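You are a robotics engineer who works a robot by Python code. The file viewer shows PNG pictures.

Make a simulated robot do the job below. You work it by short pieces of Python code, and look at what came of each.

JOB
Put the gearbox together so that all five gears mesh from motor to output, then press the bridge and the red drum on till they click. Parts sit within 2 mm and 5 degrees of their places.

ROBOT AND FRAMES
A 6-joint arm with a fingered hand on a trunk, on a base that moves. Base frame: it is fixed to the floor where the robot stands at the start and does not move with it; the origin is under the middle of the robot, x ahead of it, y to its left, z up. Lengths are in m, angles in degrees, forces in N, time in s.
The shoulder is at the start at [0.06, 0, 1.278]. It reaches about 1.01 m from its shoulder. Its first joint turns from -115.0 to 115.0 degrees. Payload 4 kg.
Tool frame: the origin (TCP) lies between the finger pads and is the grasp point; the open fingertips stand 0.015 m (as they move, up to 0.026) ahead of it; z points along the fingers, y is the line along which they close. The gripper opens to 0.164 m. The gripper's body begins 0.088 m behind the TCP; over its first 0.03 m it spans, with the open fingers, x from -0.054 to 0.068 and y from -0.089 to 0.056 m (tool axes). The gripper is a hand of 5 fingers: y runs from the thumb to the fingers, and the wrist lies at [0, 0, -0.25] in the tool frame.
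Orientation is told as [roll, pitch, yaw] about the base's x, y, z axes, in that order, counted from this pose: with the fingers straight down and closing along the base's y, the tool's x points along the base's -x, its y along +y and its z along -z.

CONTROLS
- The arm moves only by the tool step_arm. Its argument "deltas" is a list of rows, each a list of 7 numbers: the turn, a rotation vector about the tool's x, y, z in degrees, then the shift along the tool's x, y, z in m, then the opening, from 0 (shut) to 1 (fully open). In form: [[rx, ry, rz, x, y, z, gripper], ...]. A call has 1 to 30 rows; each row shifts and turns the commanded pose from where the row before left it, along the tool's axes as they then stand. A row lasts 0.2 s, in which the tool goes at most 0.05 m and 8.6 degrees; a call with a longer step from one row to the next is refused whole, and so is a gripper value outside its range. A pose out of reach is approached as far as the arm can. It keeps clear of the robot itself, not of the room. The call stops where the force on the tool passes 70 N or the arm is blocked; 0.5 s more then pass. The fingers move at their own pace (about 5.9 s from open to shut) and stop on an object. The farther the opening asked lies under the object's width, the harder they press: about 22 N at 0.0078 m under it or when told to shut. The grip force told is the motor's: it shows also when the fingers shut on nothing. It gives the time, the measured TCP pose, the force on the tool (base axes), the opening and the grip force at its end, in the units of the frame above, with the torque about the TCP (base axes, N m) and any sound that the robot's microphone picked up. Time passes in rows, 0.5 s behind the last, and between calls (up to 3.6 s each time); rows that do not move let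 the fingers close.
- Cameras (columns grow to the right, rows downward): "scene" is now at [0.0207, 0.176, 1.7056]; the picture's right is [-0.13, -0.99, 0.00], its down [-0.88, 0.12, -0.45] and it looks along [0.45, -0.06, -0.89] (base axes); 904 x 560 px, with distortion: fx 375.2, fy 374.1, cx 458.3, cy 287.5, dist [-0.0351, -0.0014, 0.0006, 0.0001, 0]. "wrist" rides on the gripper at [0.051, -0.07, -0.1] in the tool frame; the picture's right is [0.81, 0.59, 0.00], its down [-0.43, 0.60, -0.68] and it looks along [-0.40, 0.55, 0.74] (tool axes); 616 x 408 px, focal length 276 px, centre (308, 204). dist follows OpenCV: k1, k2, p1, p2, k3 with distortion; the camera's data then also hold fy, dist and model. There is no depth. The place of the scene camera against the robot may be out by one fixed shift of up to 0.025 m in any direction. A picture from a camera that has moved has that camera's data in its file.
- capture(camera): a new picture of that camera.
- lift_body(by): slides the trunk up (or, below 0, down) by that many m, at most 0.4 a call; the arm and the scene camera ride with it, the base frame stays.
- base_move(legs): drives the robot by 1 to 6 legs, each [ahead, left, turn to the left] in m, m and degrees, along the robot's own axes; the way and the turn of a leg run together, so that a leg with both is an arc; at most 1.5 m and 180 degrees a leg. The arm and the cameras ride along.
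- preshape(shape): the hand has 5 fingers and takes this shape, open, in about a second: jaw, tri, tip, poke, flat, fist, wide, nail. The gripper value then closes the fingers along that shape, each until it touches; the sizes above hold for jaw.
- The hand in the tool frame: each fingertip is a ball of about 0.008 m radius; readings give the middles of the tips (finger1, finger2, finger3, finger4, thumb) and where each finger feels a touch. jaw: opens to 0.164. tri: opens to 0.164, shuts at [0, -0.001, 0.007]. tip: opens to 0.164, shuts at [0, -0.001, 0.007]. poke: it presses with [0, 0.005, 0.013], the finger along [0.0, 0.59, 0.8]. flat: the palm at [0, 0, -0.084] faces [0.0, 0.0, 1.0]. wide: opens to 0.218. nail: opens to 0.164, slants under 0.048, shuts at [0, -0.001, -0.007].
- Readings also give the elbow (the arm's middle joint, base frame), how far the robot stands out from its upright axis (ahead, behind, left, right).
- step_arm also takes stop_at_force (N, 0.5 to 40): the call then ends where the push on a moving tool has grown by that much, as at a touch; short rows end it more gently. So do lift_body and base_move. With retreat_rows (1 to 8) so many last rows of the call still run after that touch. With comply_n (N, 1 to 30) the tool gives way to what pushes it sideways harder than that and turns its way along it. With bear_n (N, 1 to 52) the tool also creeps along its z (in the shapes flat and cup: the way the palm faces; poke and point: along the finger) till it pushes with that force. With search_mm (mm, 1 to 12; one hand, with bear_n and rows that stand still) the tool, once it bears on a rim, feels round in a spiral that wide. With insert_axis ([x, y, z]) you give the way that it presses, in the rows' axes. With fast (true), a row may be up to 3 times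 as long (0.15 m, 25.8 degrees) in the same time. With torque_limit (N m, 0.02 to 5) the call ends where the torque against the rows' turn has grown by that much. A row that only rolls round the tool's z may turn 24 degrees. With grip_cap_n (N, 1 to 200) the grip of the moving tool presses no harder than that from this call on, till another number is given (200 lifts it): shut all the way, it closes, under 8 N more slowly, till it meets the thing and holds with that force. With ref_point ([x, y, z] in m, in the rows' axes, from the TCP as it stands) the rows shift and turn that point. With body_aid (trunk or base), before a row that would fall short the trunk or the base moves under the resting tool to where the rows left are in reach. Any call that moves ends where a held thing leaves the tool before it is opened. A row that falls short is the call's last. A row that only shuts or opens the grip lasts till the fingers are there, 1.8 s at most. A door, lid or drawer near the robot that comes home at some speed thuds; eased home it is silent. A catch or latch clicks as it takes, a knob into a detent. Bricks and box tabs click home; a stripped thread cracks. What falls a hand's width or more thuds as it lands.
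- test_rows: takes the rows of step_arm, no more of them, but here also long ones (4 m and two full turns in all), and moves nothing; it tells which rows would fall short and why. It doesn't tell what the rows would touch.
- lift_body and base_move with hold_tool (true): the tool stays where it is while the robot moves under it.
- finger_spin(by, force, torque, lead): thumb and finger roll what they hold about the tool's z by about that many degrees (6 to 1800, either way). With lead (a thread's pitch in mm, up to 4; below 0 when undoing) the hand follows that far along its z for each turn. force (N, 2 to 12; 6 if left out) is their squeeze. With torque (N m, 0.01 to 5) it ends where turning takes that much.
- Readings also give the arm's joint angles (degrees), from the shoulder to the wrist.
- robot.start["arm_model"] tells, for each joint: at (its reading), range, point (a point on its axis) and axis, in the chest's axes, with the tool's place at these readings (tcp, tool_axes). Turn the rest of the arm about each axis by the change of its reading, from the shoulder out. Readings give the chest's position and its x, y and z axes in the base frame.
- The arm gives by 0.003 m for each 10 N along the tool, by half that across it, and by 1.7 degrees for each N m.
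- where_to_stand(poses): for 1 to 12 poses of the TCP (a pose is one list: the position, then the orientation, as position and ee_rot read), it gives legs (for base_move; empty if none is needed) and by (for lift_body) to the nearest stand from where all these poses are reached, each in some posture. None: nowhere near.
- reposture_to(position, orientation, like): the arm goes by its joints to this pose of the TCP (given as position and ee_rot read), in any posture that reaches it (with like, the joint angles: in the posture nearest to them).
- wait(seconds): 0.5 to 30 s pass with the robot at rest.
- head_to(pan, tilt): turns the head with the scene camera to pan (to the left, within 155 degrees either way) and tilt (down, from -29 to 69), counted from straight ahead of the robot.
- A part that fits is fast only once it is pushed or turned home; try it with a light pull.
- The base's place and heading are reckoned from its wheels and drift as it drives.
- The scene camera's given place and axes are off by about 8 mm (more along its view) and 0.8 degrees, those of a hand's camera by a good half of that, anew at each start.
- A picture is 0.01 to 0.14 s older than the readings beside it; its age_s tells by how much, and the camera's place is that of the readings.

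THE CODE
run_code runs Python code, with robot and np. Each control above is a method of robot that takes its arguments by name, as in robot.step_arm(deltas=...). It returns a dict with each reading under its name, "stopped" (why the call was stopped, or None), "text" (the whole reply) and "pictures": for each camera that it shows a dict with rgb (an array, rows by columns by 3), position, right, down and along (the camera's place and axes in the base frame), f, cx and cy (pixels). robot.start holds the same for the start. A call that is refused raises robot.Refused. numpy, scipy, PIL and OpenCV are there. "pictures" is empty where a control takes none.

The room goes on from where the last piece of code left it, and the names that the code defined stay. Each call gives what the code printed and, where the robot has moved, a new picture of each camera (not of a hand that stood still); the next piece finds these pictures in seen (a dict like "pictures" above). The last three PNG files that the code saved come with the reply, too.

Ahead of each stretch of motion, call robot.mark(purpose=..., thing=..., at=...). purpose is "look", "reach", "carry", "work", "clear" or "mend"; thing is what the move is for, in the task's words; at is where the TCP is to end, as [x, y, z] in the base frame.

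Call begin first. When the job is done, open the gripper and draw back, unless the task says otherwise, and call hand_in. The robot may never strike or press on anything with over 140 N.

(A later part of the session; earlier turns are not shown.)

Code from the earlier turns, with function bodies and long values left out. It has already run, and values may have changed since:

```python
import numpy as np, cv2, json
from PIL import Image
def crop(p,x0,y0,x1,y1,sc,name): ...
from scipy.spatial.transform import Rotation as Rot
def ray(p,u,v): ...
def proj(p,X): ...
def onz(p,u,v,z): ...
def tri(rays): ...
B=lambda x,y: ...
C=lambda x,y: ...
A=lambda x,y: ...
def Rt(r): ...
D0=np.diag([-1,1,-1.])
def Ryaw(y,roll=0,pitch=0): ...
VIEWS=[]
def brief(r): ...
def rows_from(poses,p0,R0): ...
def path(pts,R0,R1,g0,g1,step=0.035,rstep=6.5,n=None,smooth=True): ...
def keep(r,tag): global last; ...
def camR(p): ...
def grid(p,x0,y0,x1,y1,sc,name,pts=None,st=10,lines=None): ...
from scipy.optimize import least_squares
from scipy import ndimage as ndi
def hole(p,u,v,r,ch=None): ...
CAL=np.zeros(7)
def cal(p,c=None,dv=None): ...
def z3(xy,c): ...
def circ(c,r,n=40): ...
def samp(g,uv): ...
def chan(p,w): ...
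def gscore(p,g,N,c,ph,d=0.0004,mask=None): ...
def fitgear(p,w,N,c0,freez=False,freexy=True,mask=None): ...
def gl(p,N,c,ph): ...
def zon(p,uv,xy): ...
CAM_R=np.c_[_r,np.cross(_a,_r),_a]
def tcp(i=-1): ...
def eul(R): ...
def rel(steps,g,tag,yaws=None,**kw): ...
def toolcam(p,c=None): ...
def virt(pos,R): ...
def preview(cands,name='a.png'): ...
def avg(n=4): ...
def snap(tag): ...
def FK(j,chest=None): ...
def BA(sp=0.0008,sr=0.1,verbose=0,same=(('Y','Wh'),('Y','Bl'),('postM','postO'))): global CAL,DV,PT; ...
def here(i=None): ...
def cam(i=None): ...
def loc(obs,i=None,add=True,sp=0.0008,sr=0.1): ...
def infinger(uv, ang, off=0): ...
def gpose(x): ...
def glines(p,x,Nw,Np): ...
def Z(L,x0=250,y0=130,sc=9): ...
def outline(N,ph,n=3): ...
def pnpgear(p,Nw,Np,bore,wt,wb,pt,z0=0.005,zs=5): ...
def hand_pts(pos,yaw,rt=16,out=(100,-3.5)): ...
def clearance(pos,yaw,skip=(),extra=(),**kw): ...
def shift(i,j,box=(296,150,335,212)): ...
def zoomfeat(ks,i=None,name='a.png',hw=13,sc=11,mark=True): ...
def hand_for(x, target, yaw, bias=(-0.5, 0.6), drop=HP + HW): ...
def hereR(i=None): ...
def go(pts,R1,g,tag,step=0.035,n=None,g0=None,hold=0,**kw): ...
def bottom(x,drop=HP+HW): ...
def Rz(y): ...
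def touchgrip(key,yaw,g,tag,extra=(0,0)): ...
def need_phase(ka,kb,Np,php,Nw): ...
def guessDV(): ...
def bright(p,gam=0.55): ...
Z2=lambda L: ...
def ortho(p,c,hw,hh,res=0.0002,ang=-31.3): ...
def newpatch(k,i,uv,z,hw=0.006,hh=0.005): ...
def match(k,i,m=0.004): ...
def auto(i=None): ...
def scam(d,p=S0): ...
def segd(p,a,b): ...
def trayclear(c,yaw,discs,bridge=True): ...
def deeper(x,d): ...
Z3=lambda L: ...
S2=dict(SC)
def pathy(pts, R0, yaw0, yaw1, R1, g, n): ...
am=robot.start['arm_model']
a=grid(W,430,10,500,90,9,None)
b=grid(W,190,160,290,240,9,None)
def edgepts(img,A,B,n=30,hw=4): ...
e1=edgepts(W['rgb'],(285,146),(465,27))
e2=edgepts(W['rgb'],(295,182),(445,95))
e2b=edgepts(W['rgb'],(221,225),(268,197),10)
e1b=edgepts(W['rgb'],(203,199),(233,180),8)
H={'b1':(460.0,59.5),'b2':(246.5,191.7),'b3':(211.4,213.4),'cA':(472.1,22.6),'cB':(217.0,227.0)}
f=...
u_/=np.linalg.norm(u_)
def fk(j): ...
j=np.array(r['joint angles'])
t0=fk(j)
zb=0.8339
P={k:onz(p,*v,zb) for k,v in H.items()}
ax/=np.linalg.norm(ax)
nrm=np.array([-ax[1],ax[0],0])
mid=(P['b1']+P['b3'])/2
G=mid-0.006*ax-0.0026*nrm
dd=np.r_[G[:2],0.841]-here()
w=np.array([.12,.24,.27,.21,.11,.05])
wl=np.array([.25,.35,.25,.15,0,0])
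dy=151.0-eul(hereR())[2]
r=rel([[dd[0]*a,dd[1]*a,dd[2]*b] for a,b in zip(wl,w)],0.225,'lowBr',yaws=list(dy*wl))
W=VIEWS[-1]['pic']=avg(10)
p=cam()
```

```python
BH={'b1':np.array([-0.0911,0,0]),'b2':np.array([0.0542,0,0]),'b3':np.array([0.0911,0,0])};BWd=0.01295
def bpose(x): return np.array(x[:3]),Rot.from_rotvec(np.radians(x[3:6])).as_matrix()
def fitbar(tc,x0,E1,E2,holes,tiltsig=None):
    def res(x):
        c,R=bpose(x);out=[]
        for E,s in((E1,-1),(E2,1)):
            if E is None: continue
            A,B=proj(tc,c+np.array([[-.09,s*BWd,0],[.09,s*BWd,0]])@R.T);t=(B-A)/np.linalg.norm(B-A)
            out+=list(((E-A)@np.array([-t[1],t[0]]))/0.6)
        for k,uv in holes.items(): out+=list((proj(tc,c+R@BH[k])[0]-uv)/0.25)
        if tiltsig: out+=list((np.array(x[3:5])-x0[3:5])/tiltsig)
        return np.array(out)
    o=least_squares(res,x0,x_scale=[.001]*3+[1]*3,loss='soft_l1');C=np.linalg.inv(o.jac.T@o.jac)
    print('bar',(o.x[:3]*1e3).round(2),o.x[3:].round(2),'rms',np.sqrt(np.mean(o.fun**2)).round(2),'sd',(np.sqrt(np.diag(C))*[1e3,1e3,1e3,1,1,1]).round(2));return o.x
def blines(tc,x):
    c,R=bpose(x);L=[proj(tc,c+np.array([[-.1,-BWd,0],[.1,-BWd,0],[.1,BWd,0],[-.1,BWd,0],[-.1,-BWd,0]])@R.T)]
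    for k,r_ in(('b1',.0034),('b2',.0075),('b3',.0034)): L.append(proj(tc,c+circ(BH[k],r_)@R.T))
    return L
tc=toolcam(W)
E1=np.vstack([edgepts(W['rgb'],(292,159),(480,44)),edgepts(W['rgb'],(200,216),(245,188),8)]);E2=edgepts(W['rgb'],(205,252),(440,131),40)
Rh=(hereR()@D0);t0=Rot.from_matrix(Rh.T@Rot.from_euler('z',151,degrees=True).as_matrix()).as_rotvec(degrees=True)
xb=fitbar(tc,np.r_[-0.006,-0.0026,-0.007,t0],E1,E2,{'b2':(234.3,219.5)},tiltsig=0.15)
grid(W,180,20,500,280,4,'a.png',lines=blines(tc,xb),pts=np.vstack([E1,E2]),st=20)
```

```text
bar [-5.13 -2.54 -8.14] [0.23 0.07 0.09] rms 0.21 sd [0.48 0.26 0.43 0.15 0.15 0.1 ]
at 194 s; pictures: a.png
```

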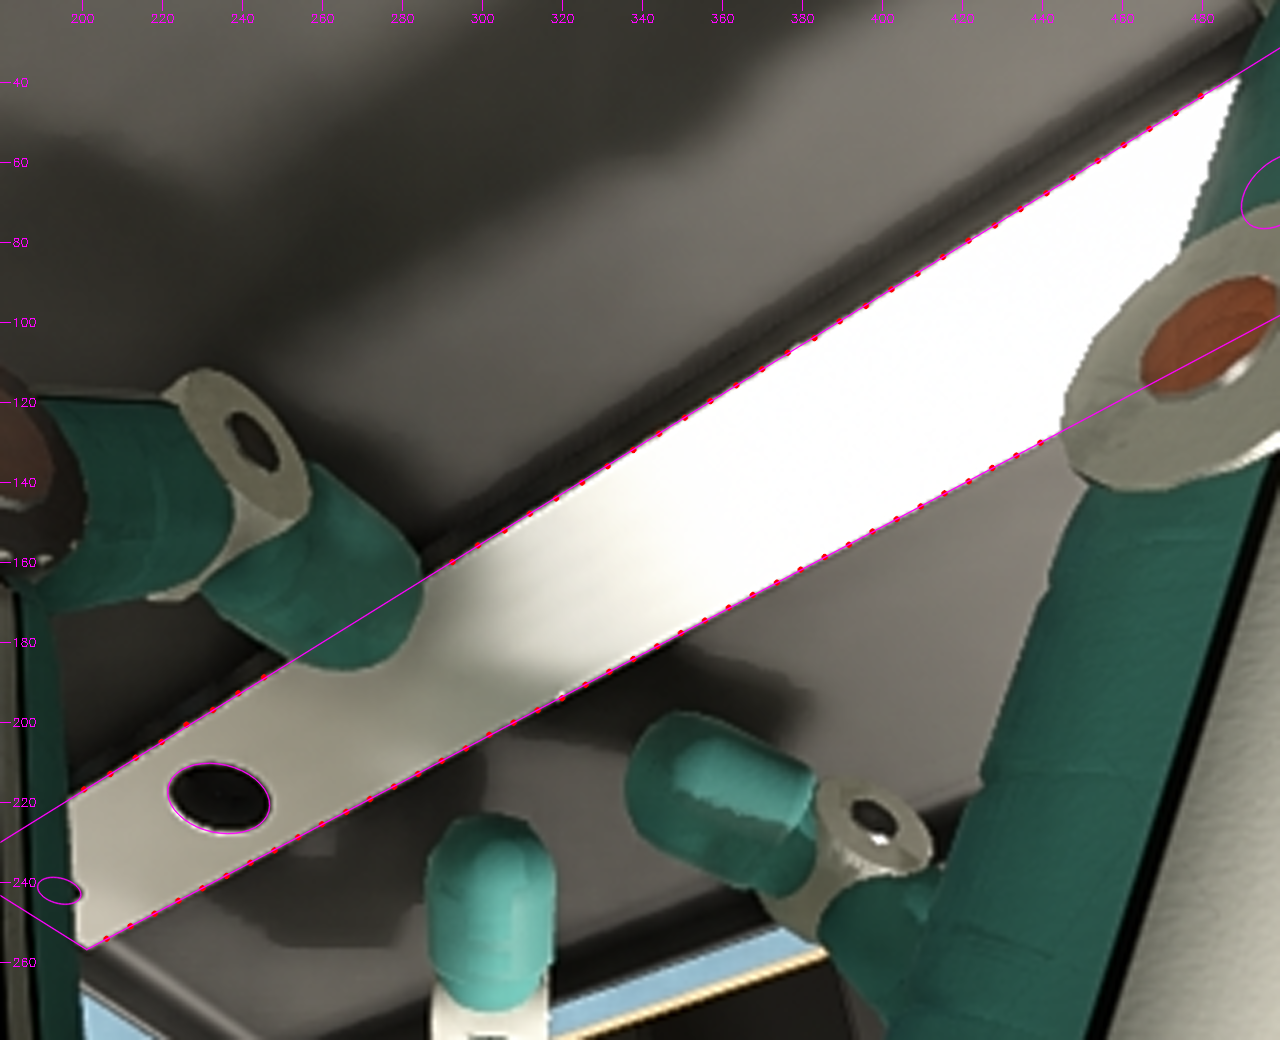

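```python
s=-0.001*ax-0.0003*nrm
r=rel([[s[0]/2,s[1]/2,-0.003],[s[0]/2,s[1]/2,-0.003],[0,0,-0.002],[0,0,-0.0015],[0,0,-0.0012],[0,0,-0.001]]+[[0,0,-0.0006]]*11,0.225,'touchBr',stop_at_force=2.5)
W=VIEWS[-1]['pic']=avg(10);guessDV();tc=toolcam(W)
def autoedges(W,x,r1,r2,hw=4):
    tc=toolcam(W);c,R=bpose(x);out=[]
    for s,rs in((-1,r1),(1,r2)):
        A,B=proj(tc,c+np.array([[-.09,s*BWd,0],[.09,s*BWd,0]])@R.T);f=lambda u:A+(B-A)*(u-A[0])/(B[0]-A[0])
        out.append(np.vstack([edgepts(W['rgb'],f(a),f(b),max(3,int((b-a)/6)),hw) for a,b in rs]))
    return out
x0=xb.copy();x0[:3]+=(hereR()@D0).T@(here(72)-here());print(x0)
grid(W,100,0,616,320,2,'a.png',lines=blines(tc,x0),st=50)
```

```text
{'stopped': "stopped in row 14: the force on the tool changed by as much as was asked; the commanded pose now lies on the row's line, as far along as the tool got", 'time': 197.0, 'position': [0.2668, 0.2985, 0.8257], 'ee_rot': [-0.2, 0.0, 150.8], 'ft_force': [0.3, -0.1, 0.3], 'ft_torque': [-0.03, 0.0, -0.02], 'finger_gap': 0.0375, 'finger_force': 0.0, 'shape': 'nail', 'fingertips': [[0.1109, -0.0365, -0.0098], [0.0156, 0.021, -0.008], [-0.0164, 0.0212, -0.0081], [-0.1131, -0.0359, -0.0102], [0.0003, -0.0257, -0.0081]], 'joint angles': [-55.2, 49.4, 0.0, 126.6, 2.7, 3.7, 171.6], "joints allow a turn about the tool's z of": [10.0, -350.0], 'chest position': [0.0004, 0.0022, 1.2781], 'stopped in row 14': "the force on the tool changed by as much as was asked; the commanded pose now lies on the row's line, as far along as the tool got"}
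view 73 tcp [0.2679 0.2983 0.8263] [ -0.1355  -0.0386 150.9108]
[-0.0053 -0.0033  0.0069  0.2312  0.0667  0.0889]
at 197 s; pictures: scene, wrist, a.png
```

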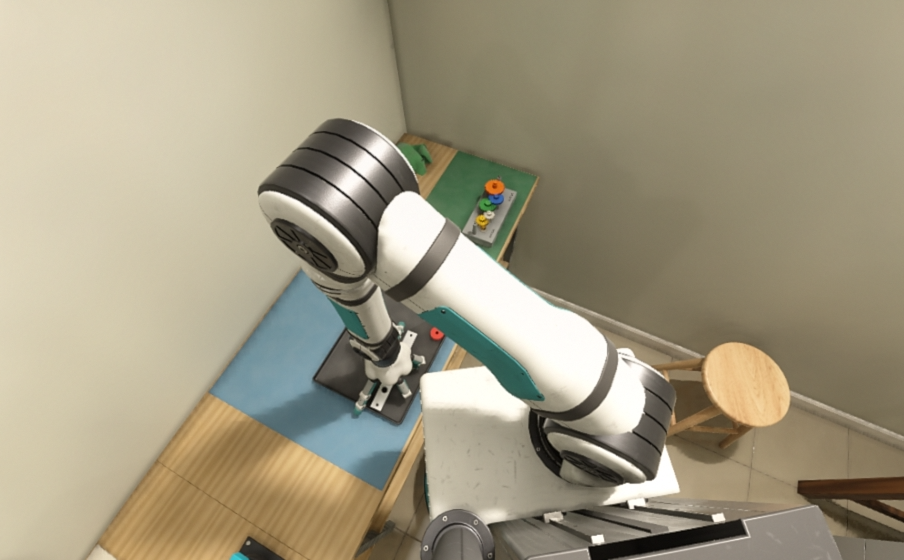

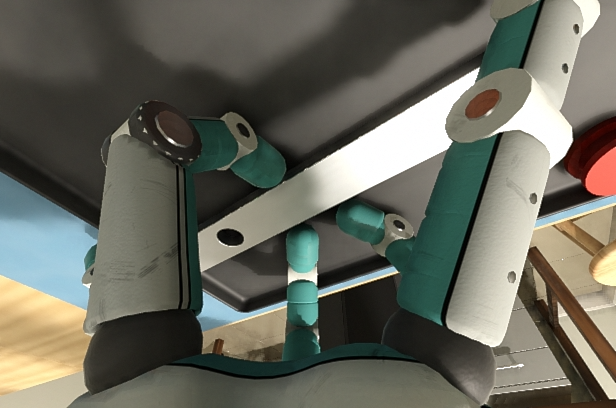

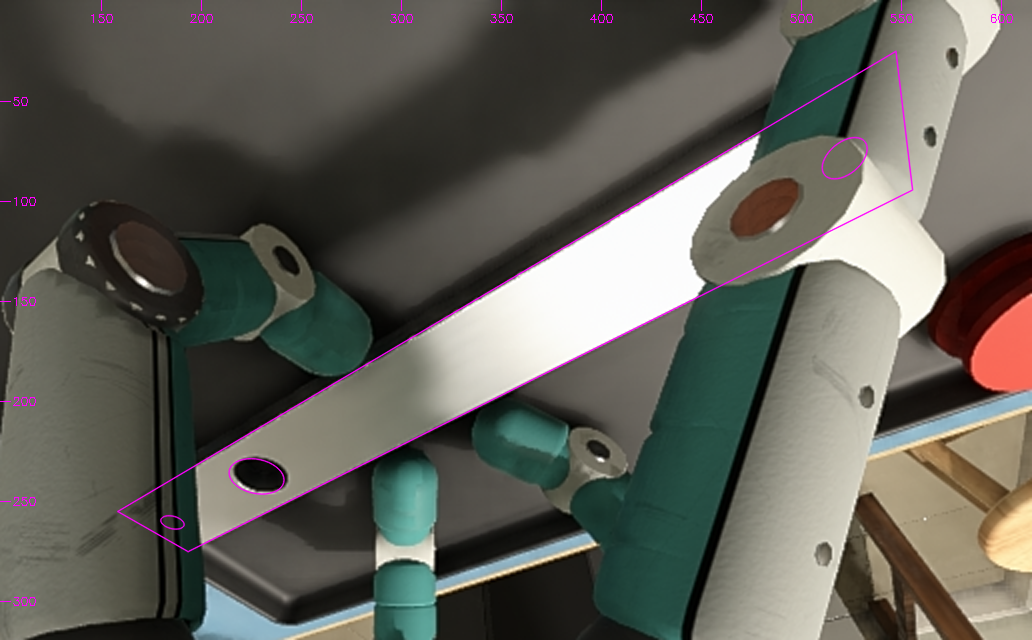

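```python
print(CAL,CAM_R,{k:v for k,v in tc.items() if k!='rgb'})
c,R=bpose(x0);print(c+R@BH['b1'],proj(tc,c+R@BH['b1']))
```

```text
[ 0.0019 -0.0031 -0.0084  0.0031  0.0004 -0.0087 -0.0013] [[ 0.809  -0.4321 -0.3985]
 [ 0.5878  0.5947  0.5485]
 [ 0.     -0.678   0.7351]] {'position': array([-0.0564, -0.0725,  0.1063]), 'right': array([-0.8114,  0.5845, -0.0079]), 'down': array([0.4261, 0.6006, 0.6765]), 'along': array([ 0.4002,  0.5455, -0.7364]), 'f': np.float64(275.9328376737184), 'cx': 307.5, 'cy': 203.5, 'age_s': 0.025}
[-0.0964 -0.0035  0.007 ] [[521.7239  78.8668]]
at 197 s; pictures: none, as the robot has not moved
```

```python
r=rel([[0,0,0]]*7,[0.225]*2+[0.0]*5,'gripBr',grip_cap_n=4,bear_n=4)
W=VIEWS[-1]['pic']=avg(10);guessDV();tc=toolcam(W)
grid(W,0,0,616,340,2,'a.png',lines=blines(tc,x0),st=50)
```

```text
{'stopped': None, 'time': 199.3, 'position': [0.2668, 0.2988, 0.8259], 'ee_rot': [-0.4, 0.3, 151.3], 'ft_force': [-0.2, 0.8, 4.0], 'mean force': [-0.62, -0.37, 4.01], 'ft_torque': [-0.15, -0.39, -0.15], 'finger_gap': 0.0269, 'finger_force': 4.0, 'shape': 'nail', 'fingertips': [[0.1061, -0.0345, -0.005], [0.0103, 0.0157, -0.0079], [-0.0118, 0.0164, -0.0071], [-0.1091, -0.0347, -0.0063], [0.0003, -0.0229, -0.0064]], 'touch': [[0.1065, -0.0341, 0.001], [0.0127, 0.0094, -0.0037], [-0.0117, 0.0109, -0.0022], [-0.0993, -0.0328, -0.0091], [-0.0002, -0.0164, -0.0067]], 'joint angles': [-55.3, 49.3, 0.0, 126.8, -0.8, 3.3, 174.8], "joints allow a turn about the tool's z of": [10.0, -350.0], 'chest position': [-0.0, 0.0023, 1.2781]}
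view 74 tcp [0.2669 0.3006 0.8268] [ -0.4551   0.19   151.2146]
at 199 s; pictures: scene, wrist, a.png
```

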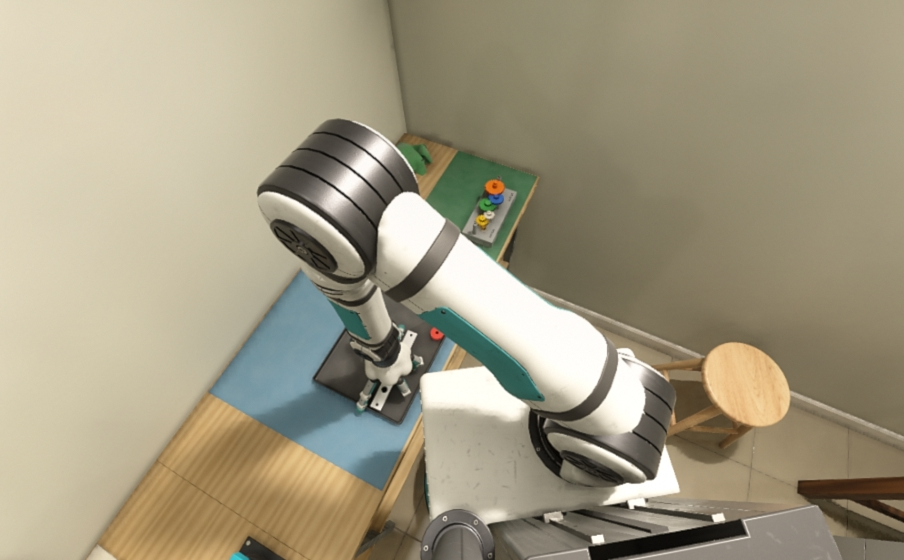

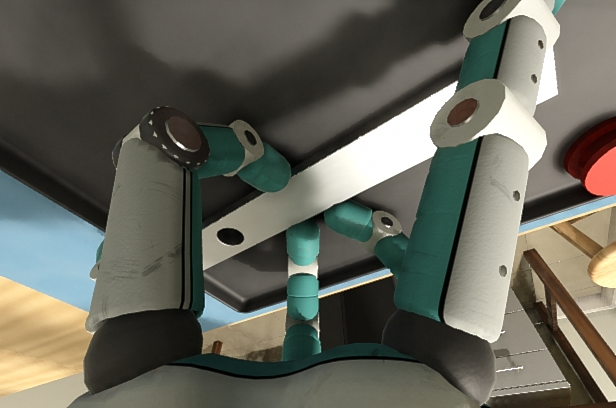

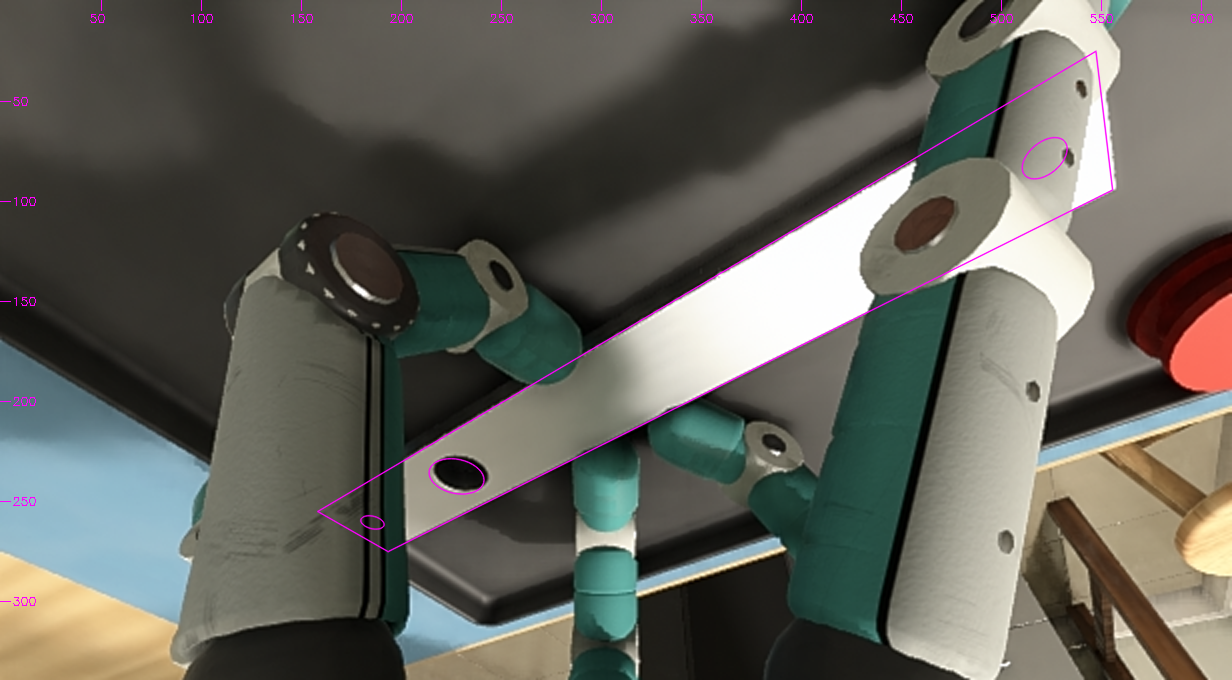

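```python
PM=(PT['postM']+PT['postO'])/2
robot.mark(purpose="carry",thing="bridge",at=[float(PM[0]+0.006),float(PM[1]),0.895])
r=rel([[0,0,z] for z in(.001,.002,.004,.006,.006,.004,0,0,0)],0.0,'liftBr')
W=VIEWS[-1]['pic']=avg(10);guessDV();tc=toolcam(W)
grid(W,0,0,616,340,2,'a.png',lines=blines(tc,x0),st=50)
```

```text
{'stopped': None, 'time': 201.2, 'position': [0.2656, 0.2985, 0.847], 'ee_rot': [-0.2, 0.0, 151.0], 'ft_force': [0.5, 0.0, -1.5], 'mean force': [-0.08, -0.11, -0.71], 'ft_torque': [-0.01, 0.0, 0.01], 'finger_gap': 0.0261, 'finger_force': 4.1, 'shape': 'nail', 'fingertips': [[0.1008, -0.0324, -0.0013], [0.0103, 0.0157, -0.0079], [-0.0113, 0.0163, -0.0073], [-0.0989, -0.032, -0.0003], [0.0005, -0.0236, -0.0082]], 'touch': [None, [0.0119, 0.0087, -0.0012], [-0.0116, 0.0095, -0.0067], None, [-0.0006, -0.0167, -0.0073]], 'joint angles': [-55.2, 45.5, 0.0, 128.5, 2.1, 5.7, 172.3], "joints allow a turn about the tool's z of": [0.0, -350.0], 'chest position': [0.0004, 0.0022, 1.2781]}
view 75 tcp [0.2667 0.3    0.8481] [ -0.1441  -0.1235 150.956 ]
at 201 s; pictures: scene, wrist, a.png
```

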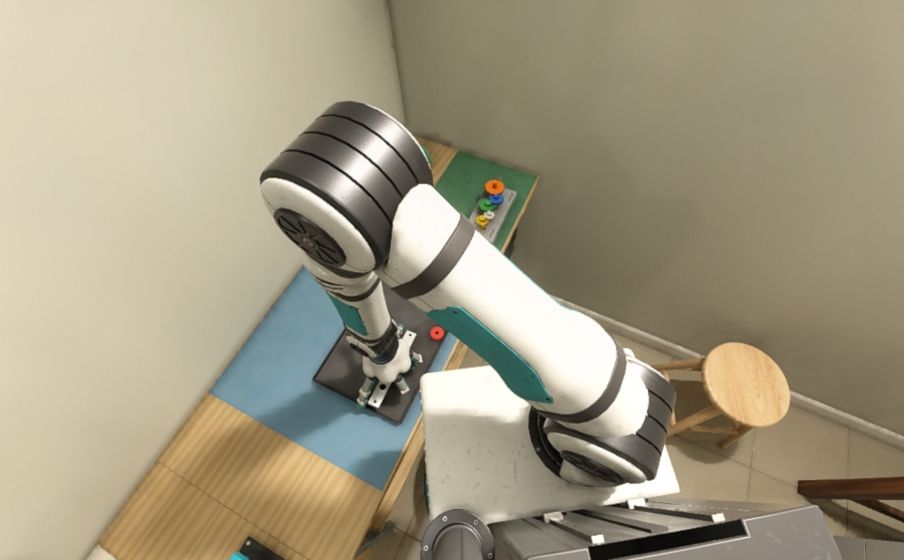

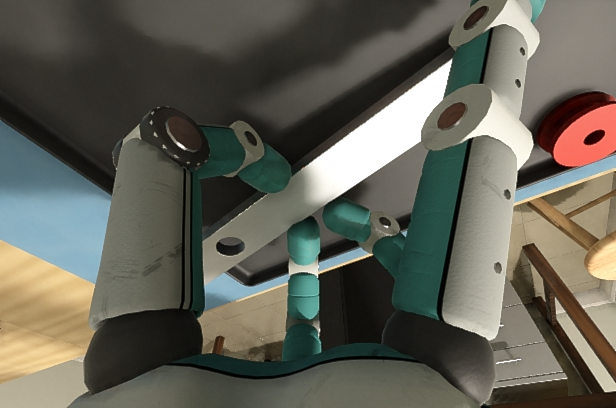

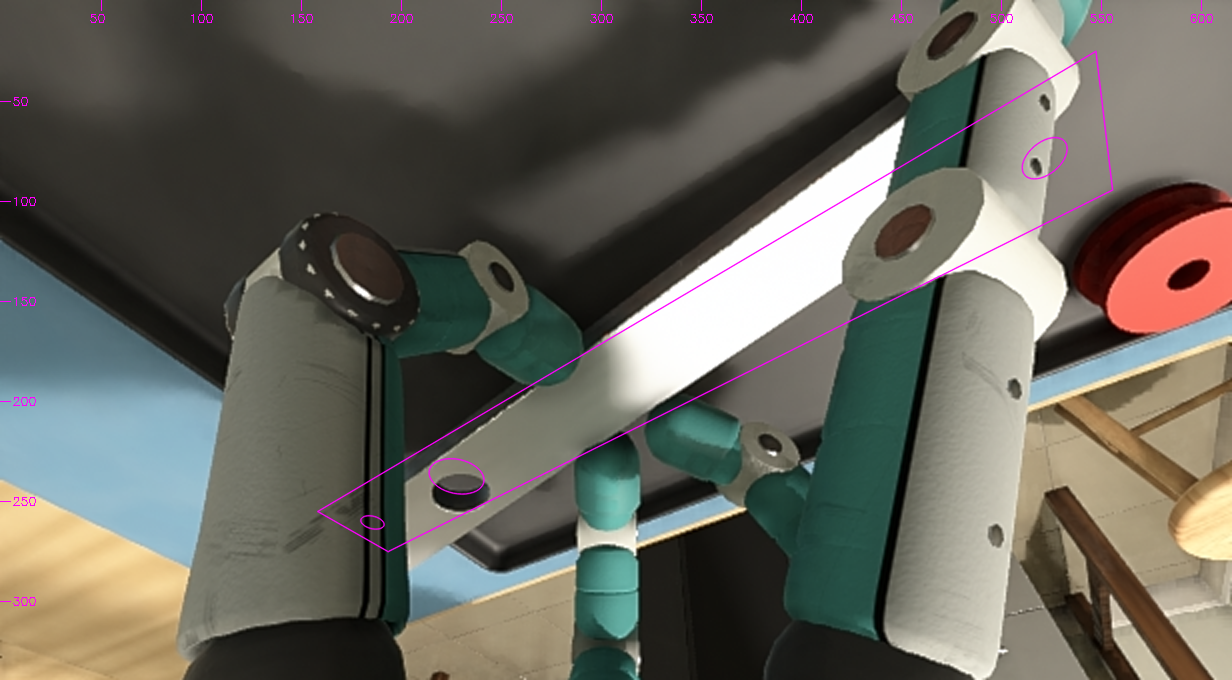

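```python
E1=np.vstack([edgepts(W['rgb'],(300,167),(445,62)),edgepts(W['rgb'],(207,234),(255,199),8)]);E2=np.vstack([edgepts(W['rgb'],(208,279),(282,231),12),edgepts(W['rgb'],(345,190),(415,145),12)])
x1=fitbar(tc,x0+[0,0,0,0,-9,0],E1,E2,{'b2':(230.0,246.5)})
c,R=bpose(x1)
for k in BH: print(k,here()+hereR()@D0@(c+R@BH[k]))
grid(W,180,30,500,300,4,'a.png',lines=blines(tc,x1),pts=np.vstack([E1,E2]),st=20)
print(r['text'])
```

```text
bar [-21.64 -12.73  17.21] [-14.33  -9.95  -0.67] rms 1.1 sd [8.15 5.46 7.43 5.03 0.55 0.62]
b1 [0.3701 0.2571 0.849 ]
b2 [0.2443 0.3252 0.8742]
b3 [0.2123 0.3425 0.8806]
time: 201.2
position: [0.2656, 0.2985, 0.847]
ee_rot: [-0.2, 0.0, 151.0]
ft_force: [0.5, 0.0, -1.5]
mean force: [-0.08, -0.11, -0.71]
ft_torque: [-0.01, 0.0, 0.01]
finger_gap: 0.0261
finger_force: 4.1
shape: nail
fingertips: [[0.1008, -0.0324, -0.0013], [0.0103, 0.0157, -0.0079], [-0.0113, 0.0163, -0.0073], [-0.0989, -0.032, -0.0003], [0.0005, -0.0236, -0.0082]]
touch: [-, [0.0119, 0.0087, -0.0012], [-0.0116, 0.0095, -0.0067], -, [-0.0006, -0.0167, -0.0073]]
joint angles: [-55.2, 45.5, 0.0, 128.5, 2.1, 5.7, 172.3]
elbow: [0.2182, 0.2289, 1.4947]
joints allow a turn about the tool's z of: [0.0, -350.0]
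trunk travel left (down, up): [-0.806, 0.184]
robot x, y, heading: [0.0, 0.0015, 0.1]
stands out: [0.383, 0.308, 0.389, 0.308]
chest position: [0.0004, 0.0022, 1.2781]
chest axes: [[1.0, 0.0, -0.0007], [0.0, 1.0, -0.0024], [0.0007, 0.0024, 1.0]]
head pan, tilt: [-7.6, 62.9]
at 201 s; pictures: a.png
```

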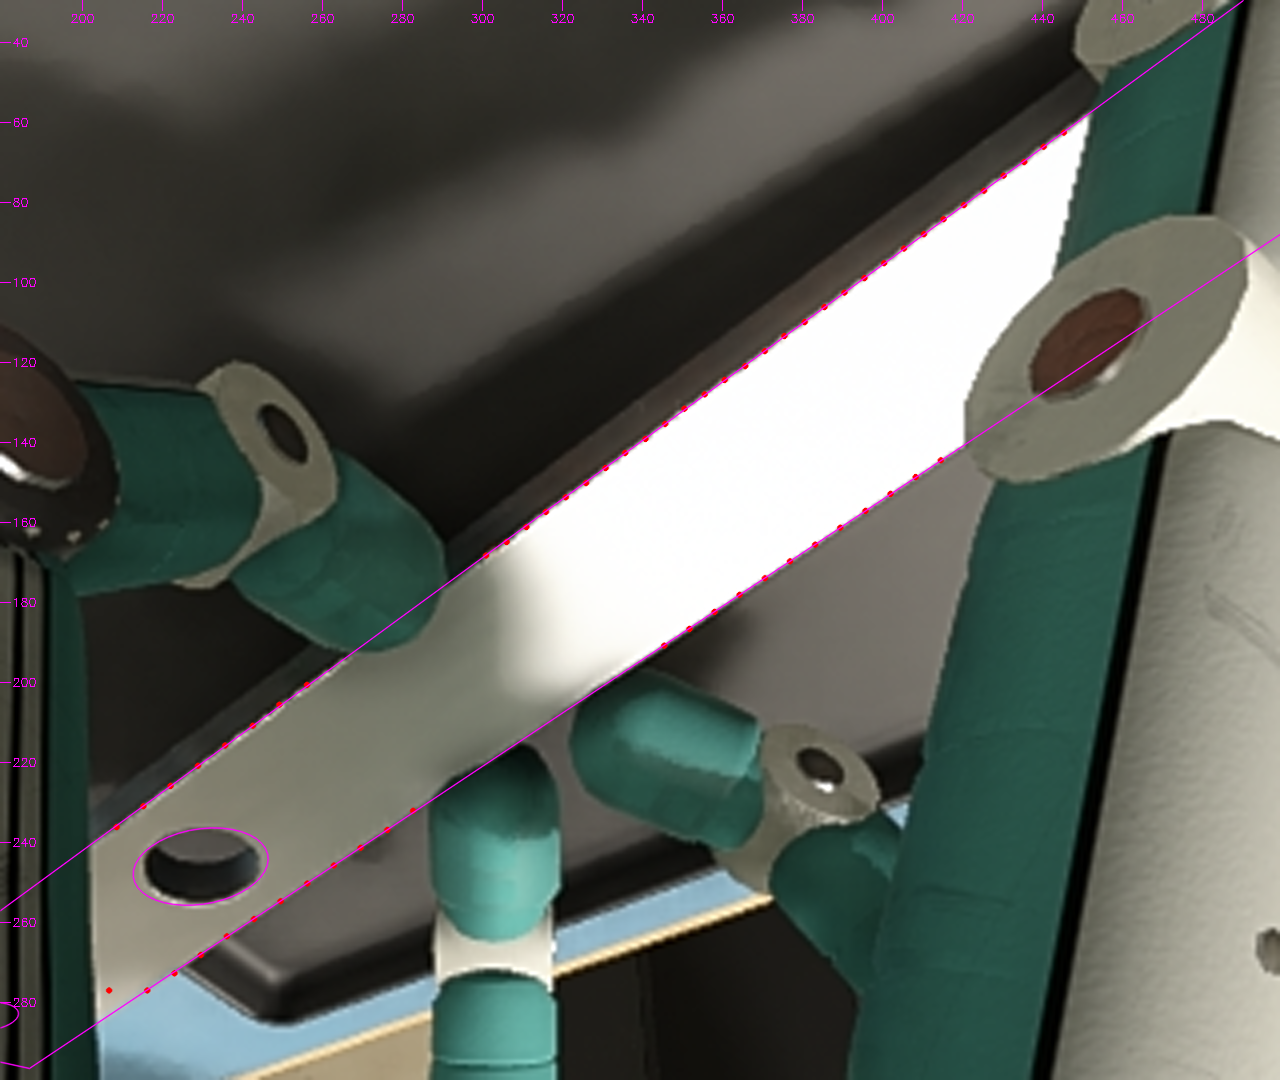

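```python
st=[-ax*a+[0,0,-b] for a,b in zip([.001,.003,.004,.004,.003,.002,.001],[.001,.001,.001,.001,.001,.001,.001])]+[np.array([0,0,-0.001])]*14
p0,R0=tcp();ps=[(p0+q,R0,0.0) for q in np.cumsum(st,0)]
print(robot.test_rows(deltas=rows_from(ps,p0,R0))['text'])
# rim height from two views: outer top corner
p=cam(75);grid(W,0,60,130,230,6,'a.png')
```

```text
every row is in reach
fingertips at the last pose, as now bent (base frame): [[0.355, 0.288, 0.828], [0.252, 0.289, 0.835], [0.233, 0.3, 0.834], [0.179, 0.384, 0.828], [0.262, 0.328, 0.835]]
at 201 s; pictures: scene, wrist, a.png
```

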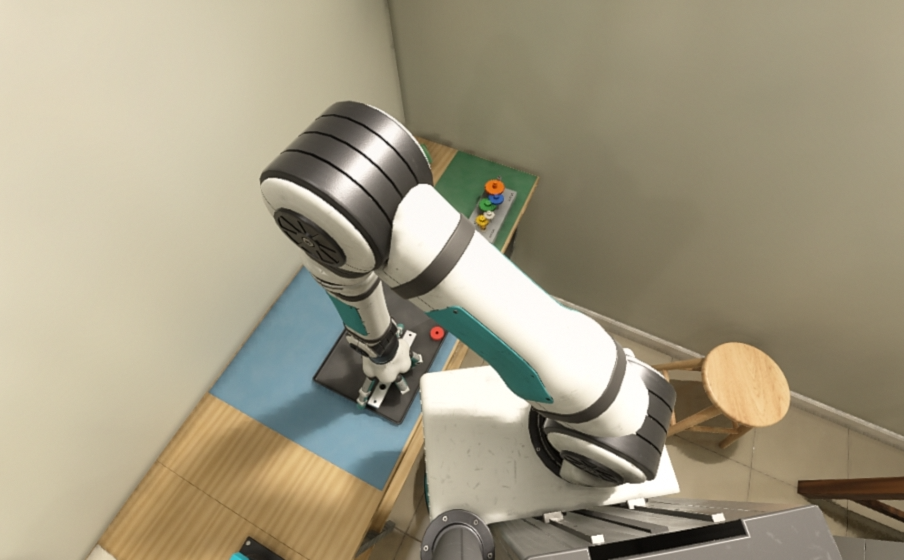

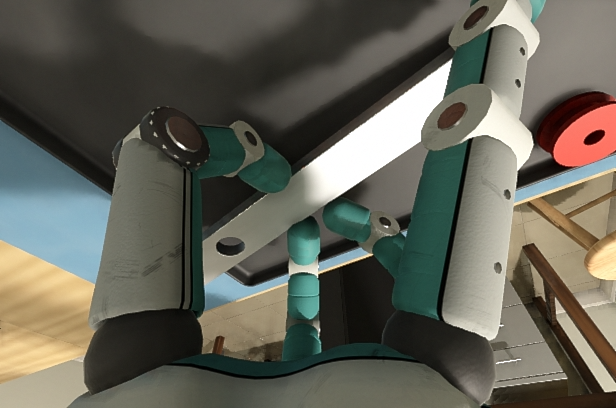

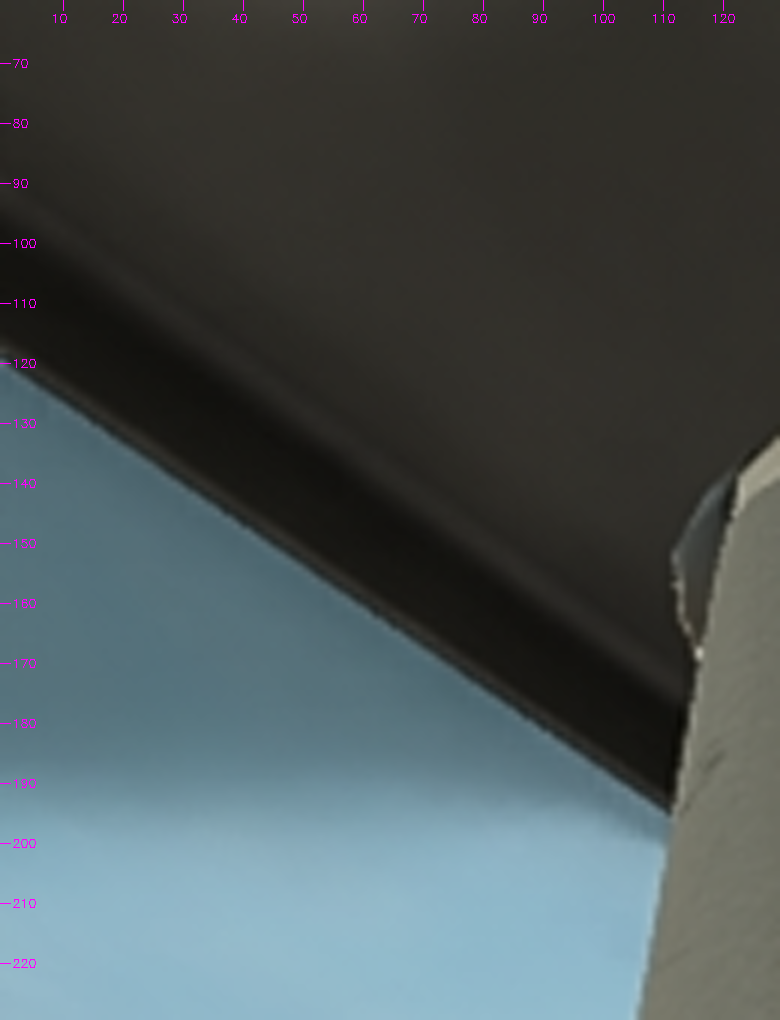

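```python
h=here()-0.018*ax
robot.mark(purpose="mend",thing="bridge",at=[float(h[0]),float(h[1]),0.833])
st=[-ax*a+[0,0,-b] for a,b in zip([.001,.003,.004,.004,.003,.002,.001],[0,0,0,0,.0005,.001,.0015])]+[np.array([0,0,-0.0015])]*3+[np.array([0,0,-0.001])]*7
r=rel(st,0.0,'restBr',stop_at_force=2.0)
W=VIEWS[-1]['pic']=avg(10);guessDV();tc=toolcam(W)
grid(W,0,0,616,340,2,'a.png',lines=blines(tc,x0),st=50)
```

```text
{'stopped': "stopped in row 17: the force on the tool changed by as much as was asked; the commanded pose now lies on the row's line, as far along as the tool got", 'time': 205.3, 'position': [0.25, 0.3087, 0.8351], 'ee_rot': [-0.1, -0.4, 151.0], 'ft_force': [-0.5, -0.3, -0.9], 'ft_torque': [0.0, -0.02, 0.0], 'finger_gap': 0.0261, 'finger_force': 3.7, 'shape': 'nail', 'fingertips': [[0.102, -0.0332, -0.0008], [0.0103, 0.0157, -0.0079], [-0.0113, 0.0163, -0.0073], [-0.0974, -0.0321, 0.0], [0.0005, -0.0236, -0.0082]], 'touch': [None, [0.0117, 0.0095, -0.001], [-0.0113, 0.0097, -0.0033], None, [0.0011, -0.0175, -0.006]], 'joint angles': [-58.0, 47.8, 0.0, 127.5, 3.9, 4.5, 173.2], "joints allow a turn about the tool's z of": [0.0, -350.0], 'chest position': [0.0003, 0.0023, 1.2781], 'stopped in row 17': "the force on the tool changed by as much as was asked; the commanded pose now lies on the row's line, as far along as the tool got"}
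view 76 tcp [0.2519 0.3099 0.8351] [ -0.1809  -0.2621 150.9828]
at 205 s; pictures: scene, wrist, a.png
```

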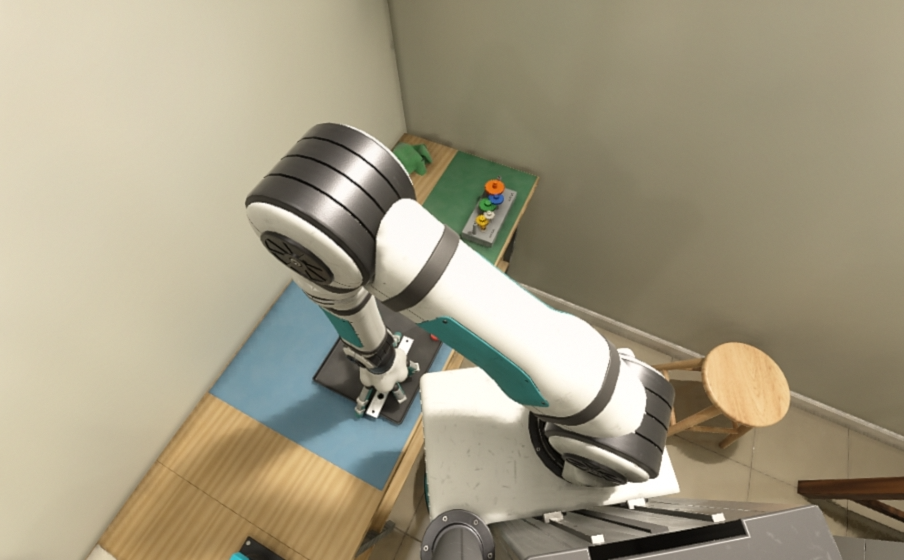

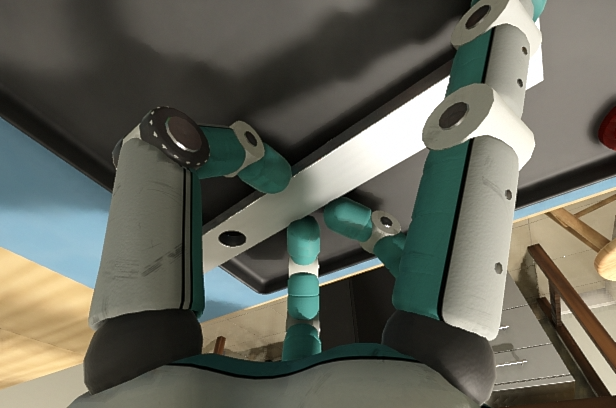

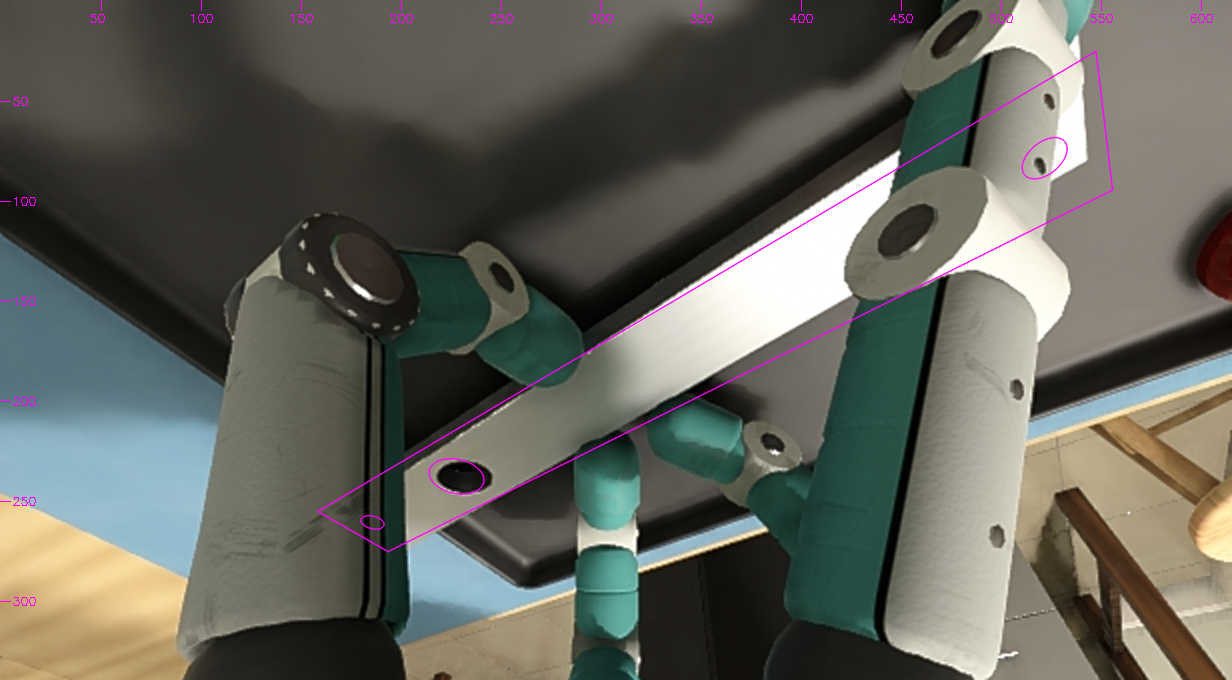

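```python
r=rel([[0,0,-0.001],[0,0,-0.001]],0.225,'openBr')
W=VIEWS[-1]['pic']=avg(10);guessDV();tc=toolcam(W)
grid(W,180,30,500,300,4,'a.png',lines=blines(tc,x0),st=20)
ims=[robot.capture(camera='scene')['pictures']['scene']['rgb'] for _ in range(6)]
S2['rgb']=np.mean(ims,0).round().astype(np.uint8);grid(S2,330,320,450,440,7,'b.png')
```

```text
{'stopped': None, 'time': 207.0, 'position': [0.2496, 0.3086, 0.8324], 'ee_rot': [-0.1, -0.3, 150.9], 'ft_force': [0.3, 0.4, 0.2], 'ft_torque': [0.0, 0.0, 0.0], 'finger_gap': 0.0367, 'finger_force': 0.1, 'shape': 'nail', 'fingertips': [[0.1103, -0.0361, -0.0084], [0.0147, 0.0217, -0.0078], [-0.0152, 0.0204, -0.0076], [-0.1093, -0.0351, -0.0079], [0.0002, -0.0262, -0.008]], 'joint angles': [-58.0, 48.1, 0.0, 127.4, 4.0, 4.3, 173.1], "joints allow a turn about the tool's z of": [0.0, -350.0], 'chest position': [0.0003, 0.0023, 1.2781]}
view 77 tcp [0.2506 0.3077 0.8325] [ -0.1303  -0.2668 150.9467]
at 207 s; pictures: scene, wrist, a.png, b.png
```

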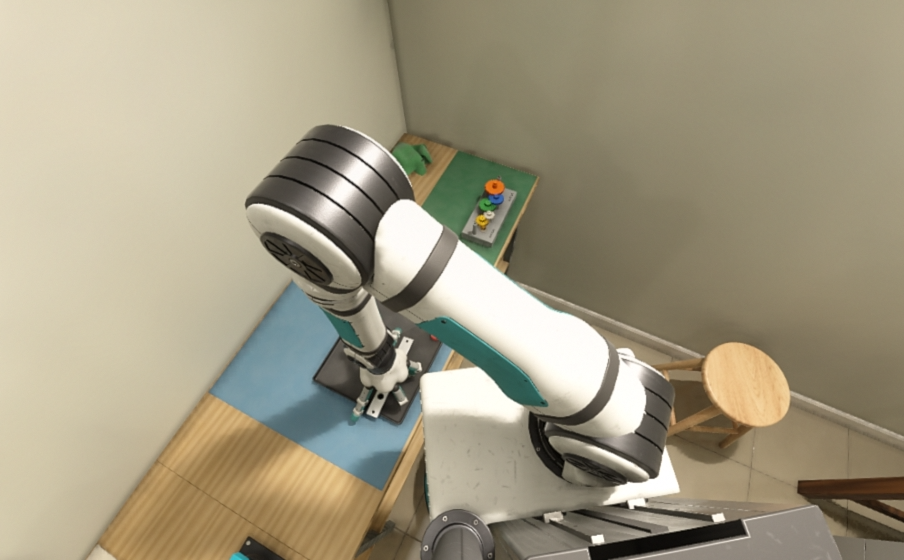

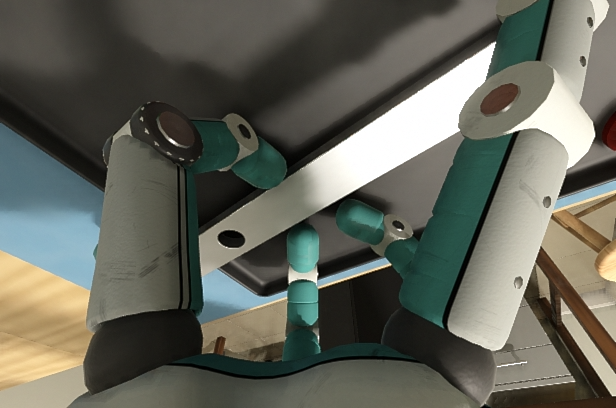

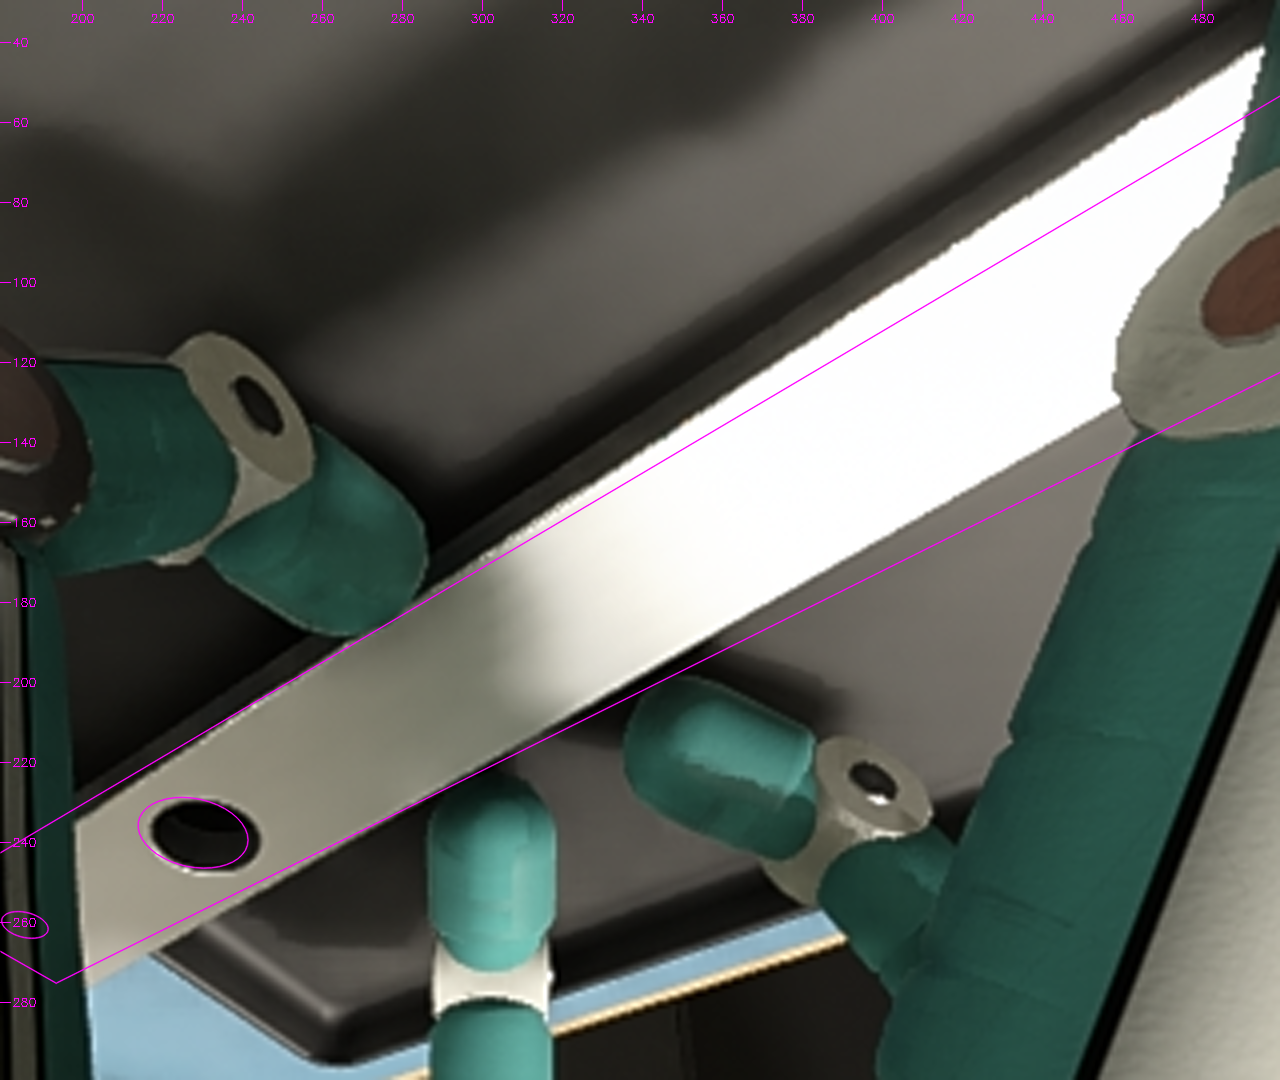

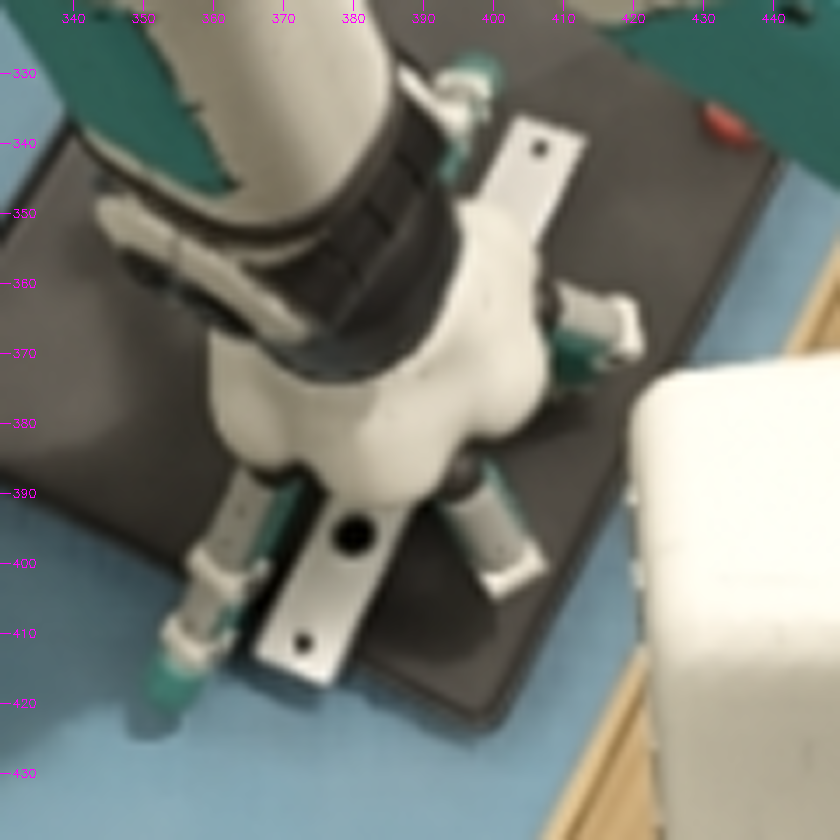

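```python
def fitbar(tc,x0,E1,E2,holes,prior=None):
    def res(x):
        c,R=bpose(x);out=[]
        for E,s in((E1,-1),(E2,1)):
            if E is None: continue
            A,B=proj(tc,c+np.array([[-.09,s*BWd,0],[.09,s*BWd,0]])@R.T);t=(B-A)/np.linalg.norm(B-A)
            out+=list(((E-A)@np.array([-t[1],t[0]]))/0.6)
        for k,uv in holes.items(): out+=list((proj(tc,c+R@BH[k])[0]-uv)/0.25)
        if prior: out+=list(prior(x))
        return np.array(out)
    o=least_squares(res,x0,x_scale=[.001]*3+[1]*3,loss='soft_l1');C=np.linalg.inv(o.jac.T@o.jac)
    print('bar',(o.x[:3]*1e3).round(2),o.x[3:].round(2),'rms',np.sqrt(np.mean(o.fun**2)).round(2),'sd',(np.sqrt(np.diag(C))*[1e3,1e3,1e3,1,1,1]).round(2));return o.x
def bworld(x,X,i=None):
    c,R=bpose(x);return here(i)+hereR(i)@D0@(c+R@np.array(X))
E1=np.vstack([edgepts(W['rgb'],(295,171),(485,46)),edgepts(W['rgb'],(202,232),(255,198),8)]);E2=np.vstack([edgepts(W['rgb'],(225,263),(282,232),10),edgepts(W['rgb'],(355,190),(452,134),18)])
x2=fitbar(tc,x0+[0,0,0,0,-3,0],E1,E2,{'b2':(230.0,238.4)},prior=lambda x:[(x[3]-0.1)/0.3,(bworld(x,[-.1,0,0])[2]-0.8335)/0.0007])
for X in([-.1,0,0],[0,0,0],[.088,0,0]): print(bworld(x2,X))
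grid(W,180,30,500,300,4,'a.png',lines=blines(tc,x2),pts=np.vstack([E1,E2]),st=20)
```

```text
bar [-6.5  -3.47  5.02] [-0.03 -2.88  1.04] rms 0.52 sd [0.9  0.39 0.55 0.34 0.47 0.3 ]
[0.3456 0.2611 0.8319]
[0.2575 0.308  0.8374]
[0.1799 0.3493 0.8423]
at 207 s; pictures: a.png
```

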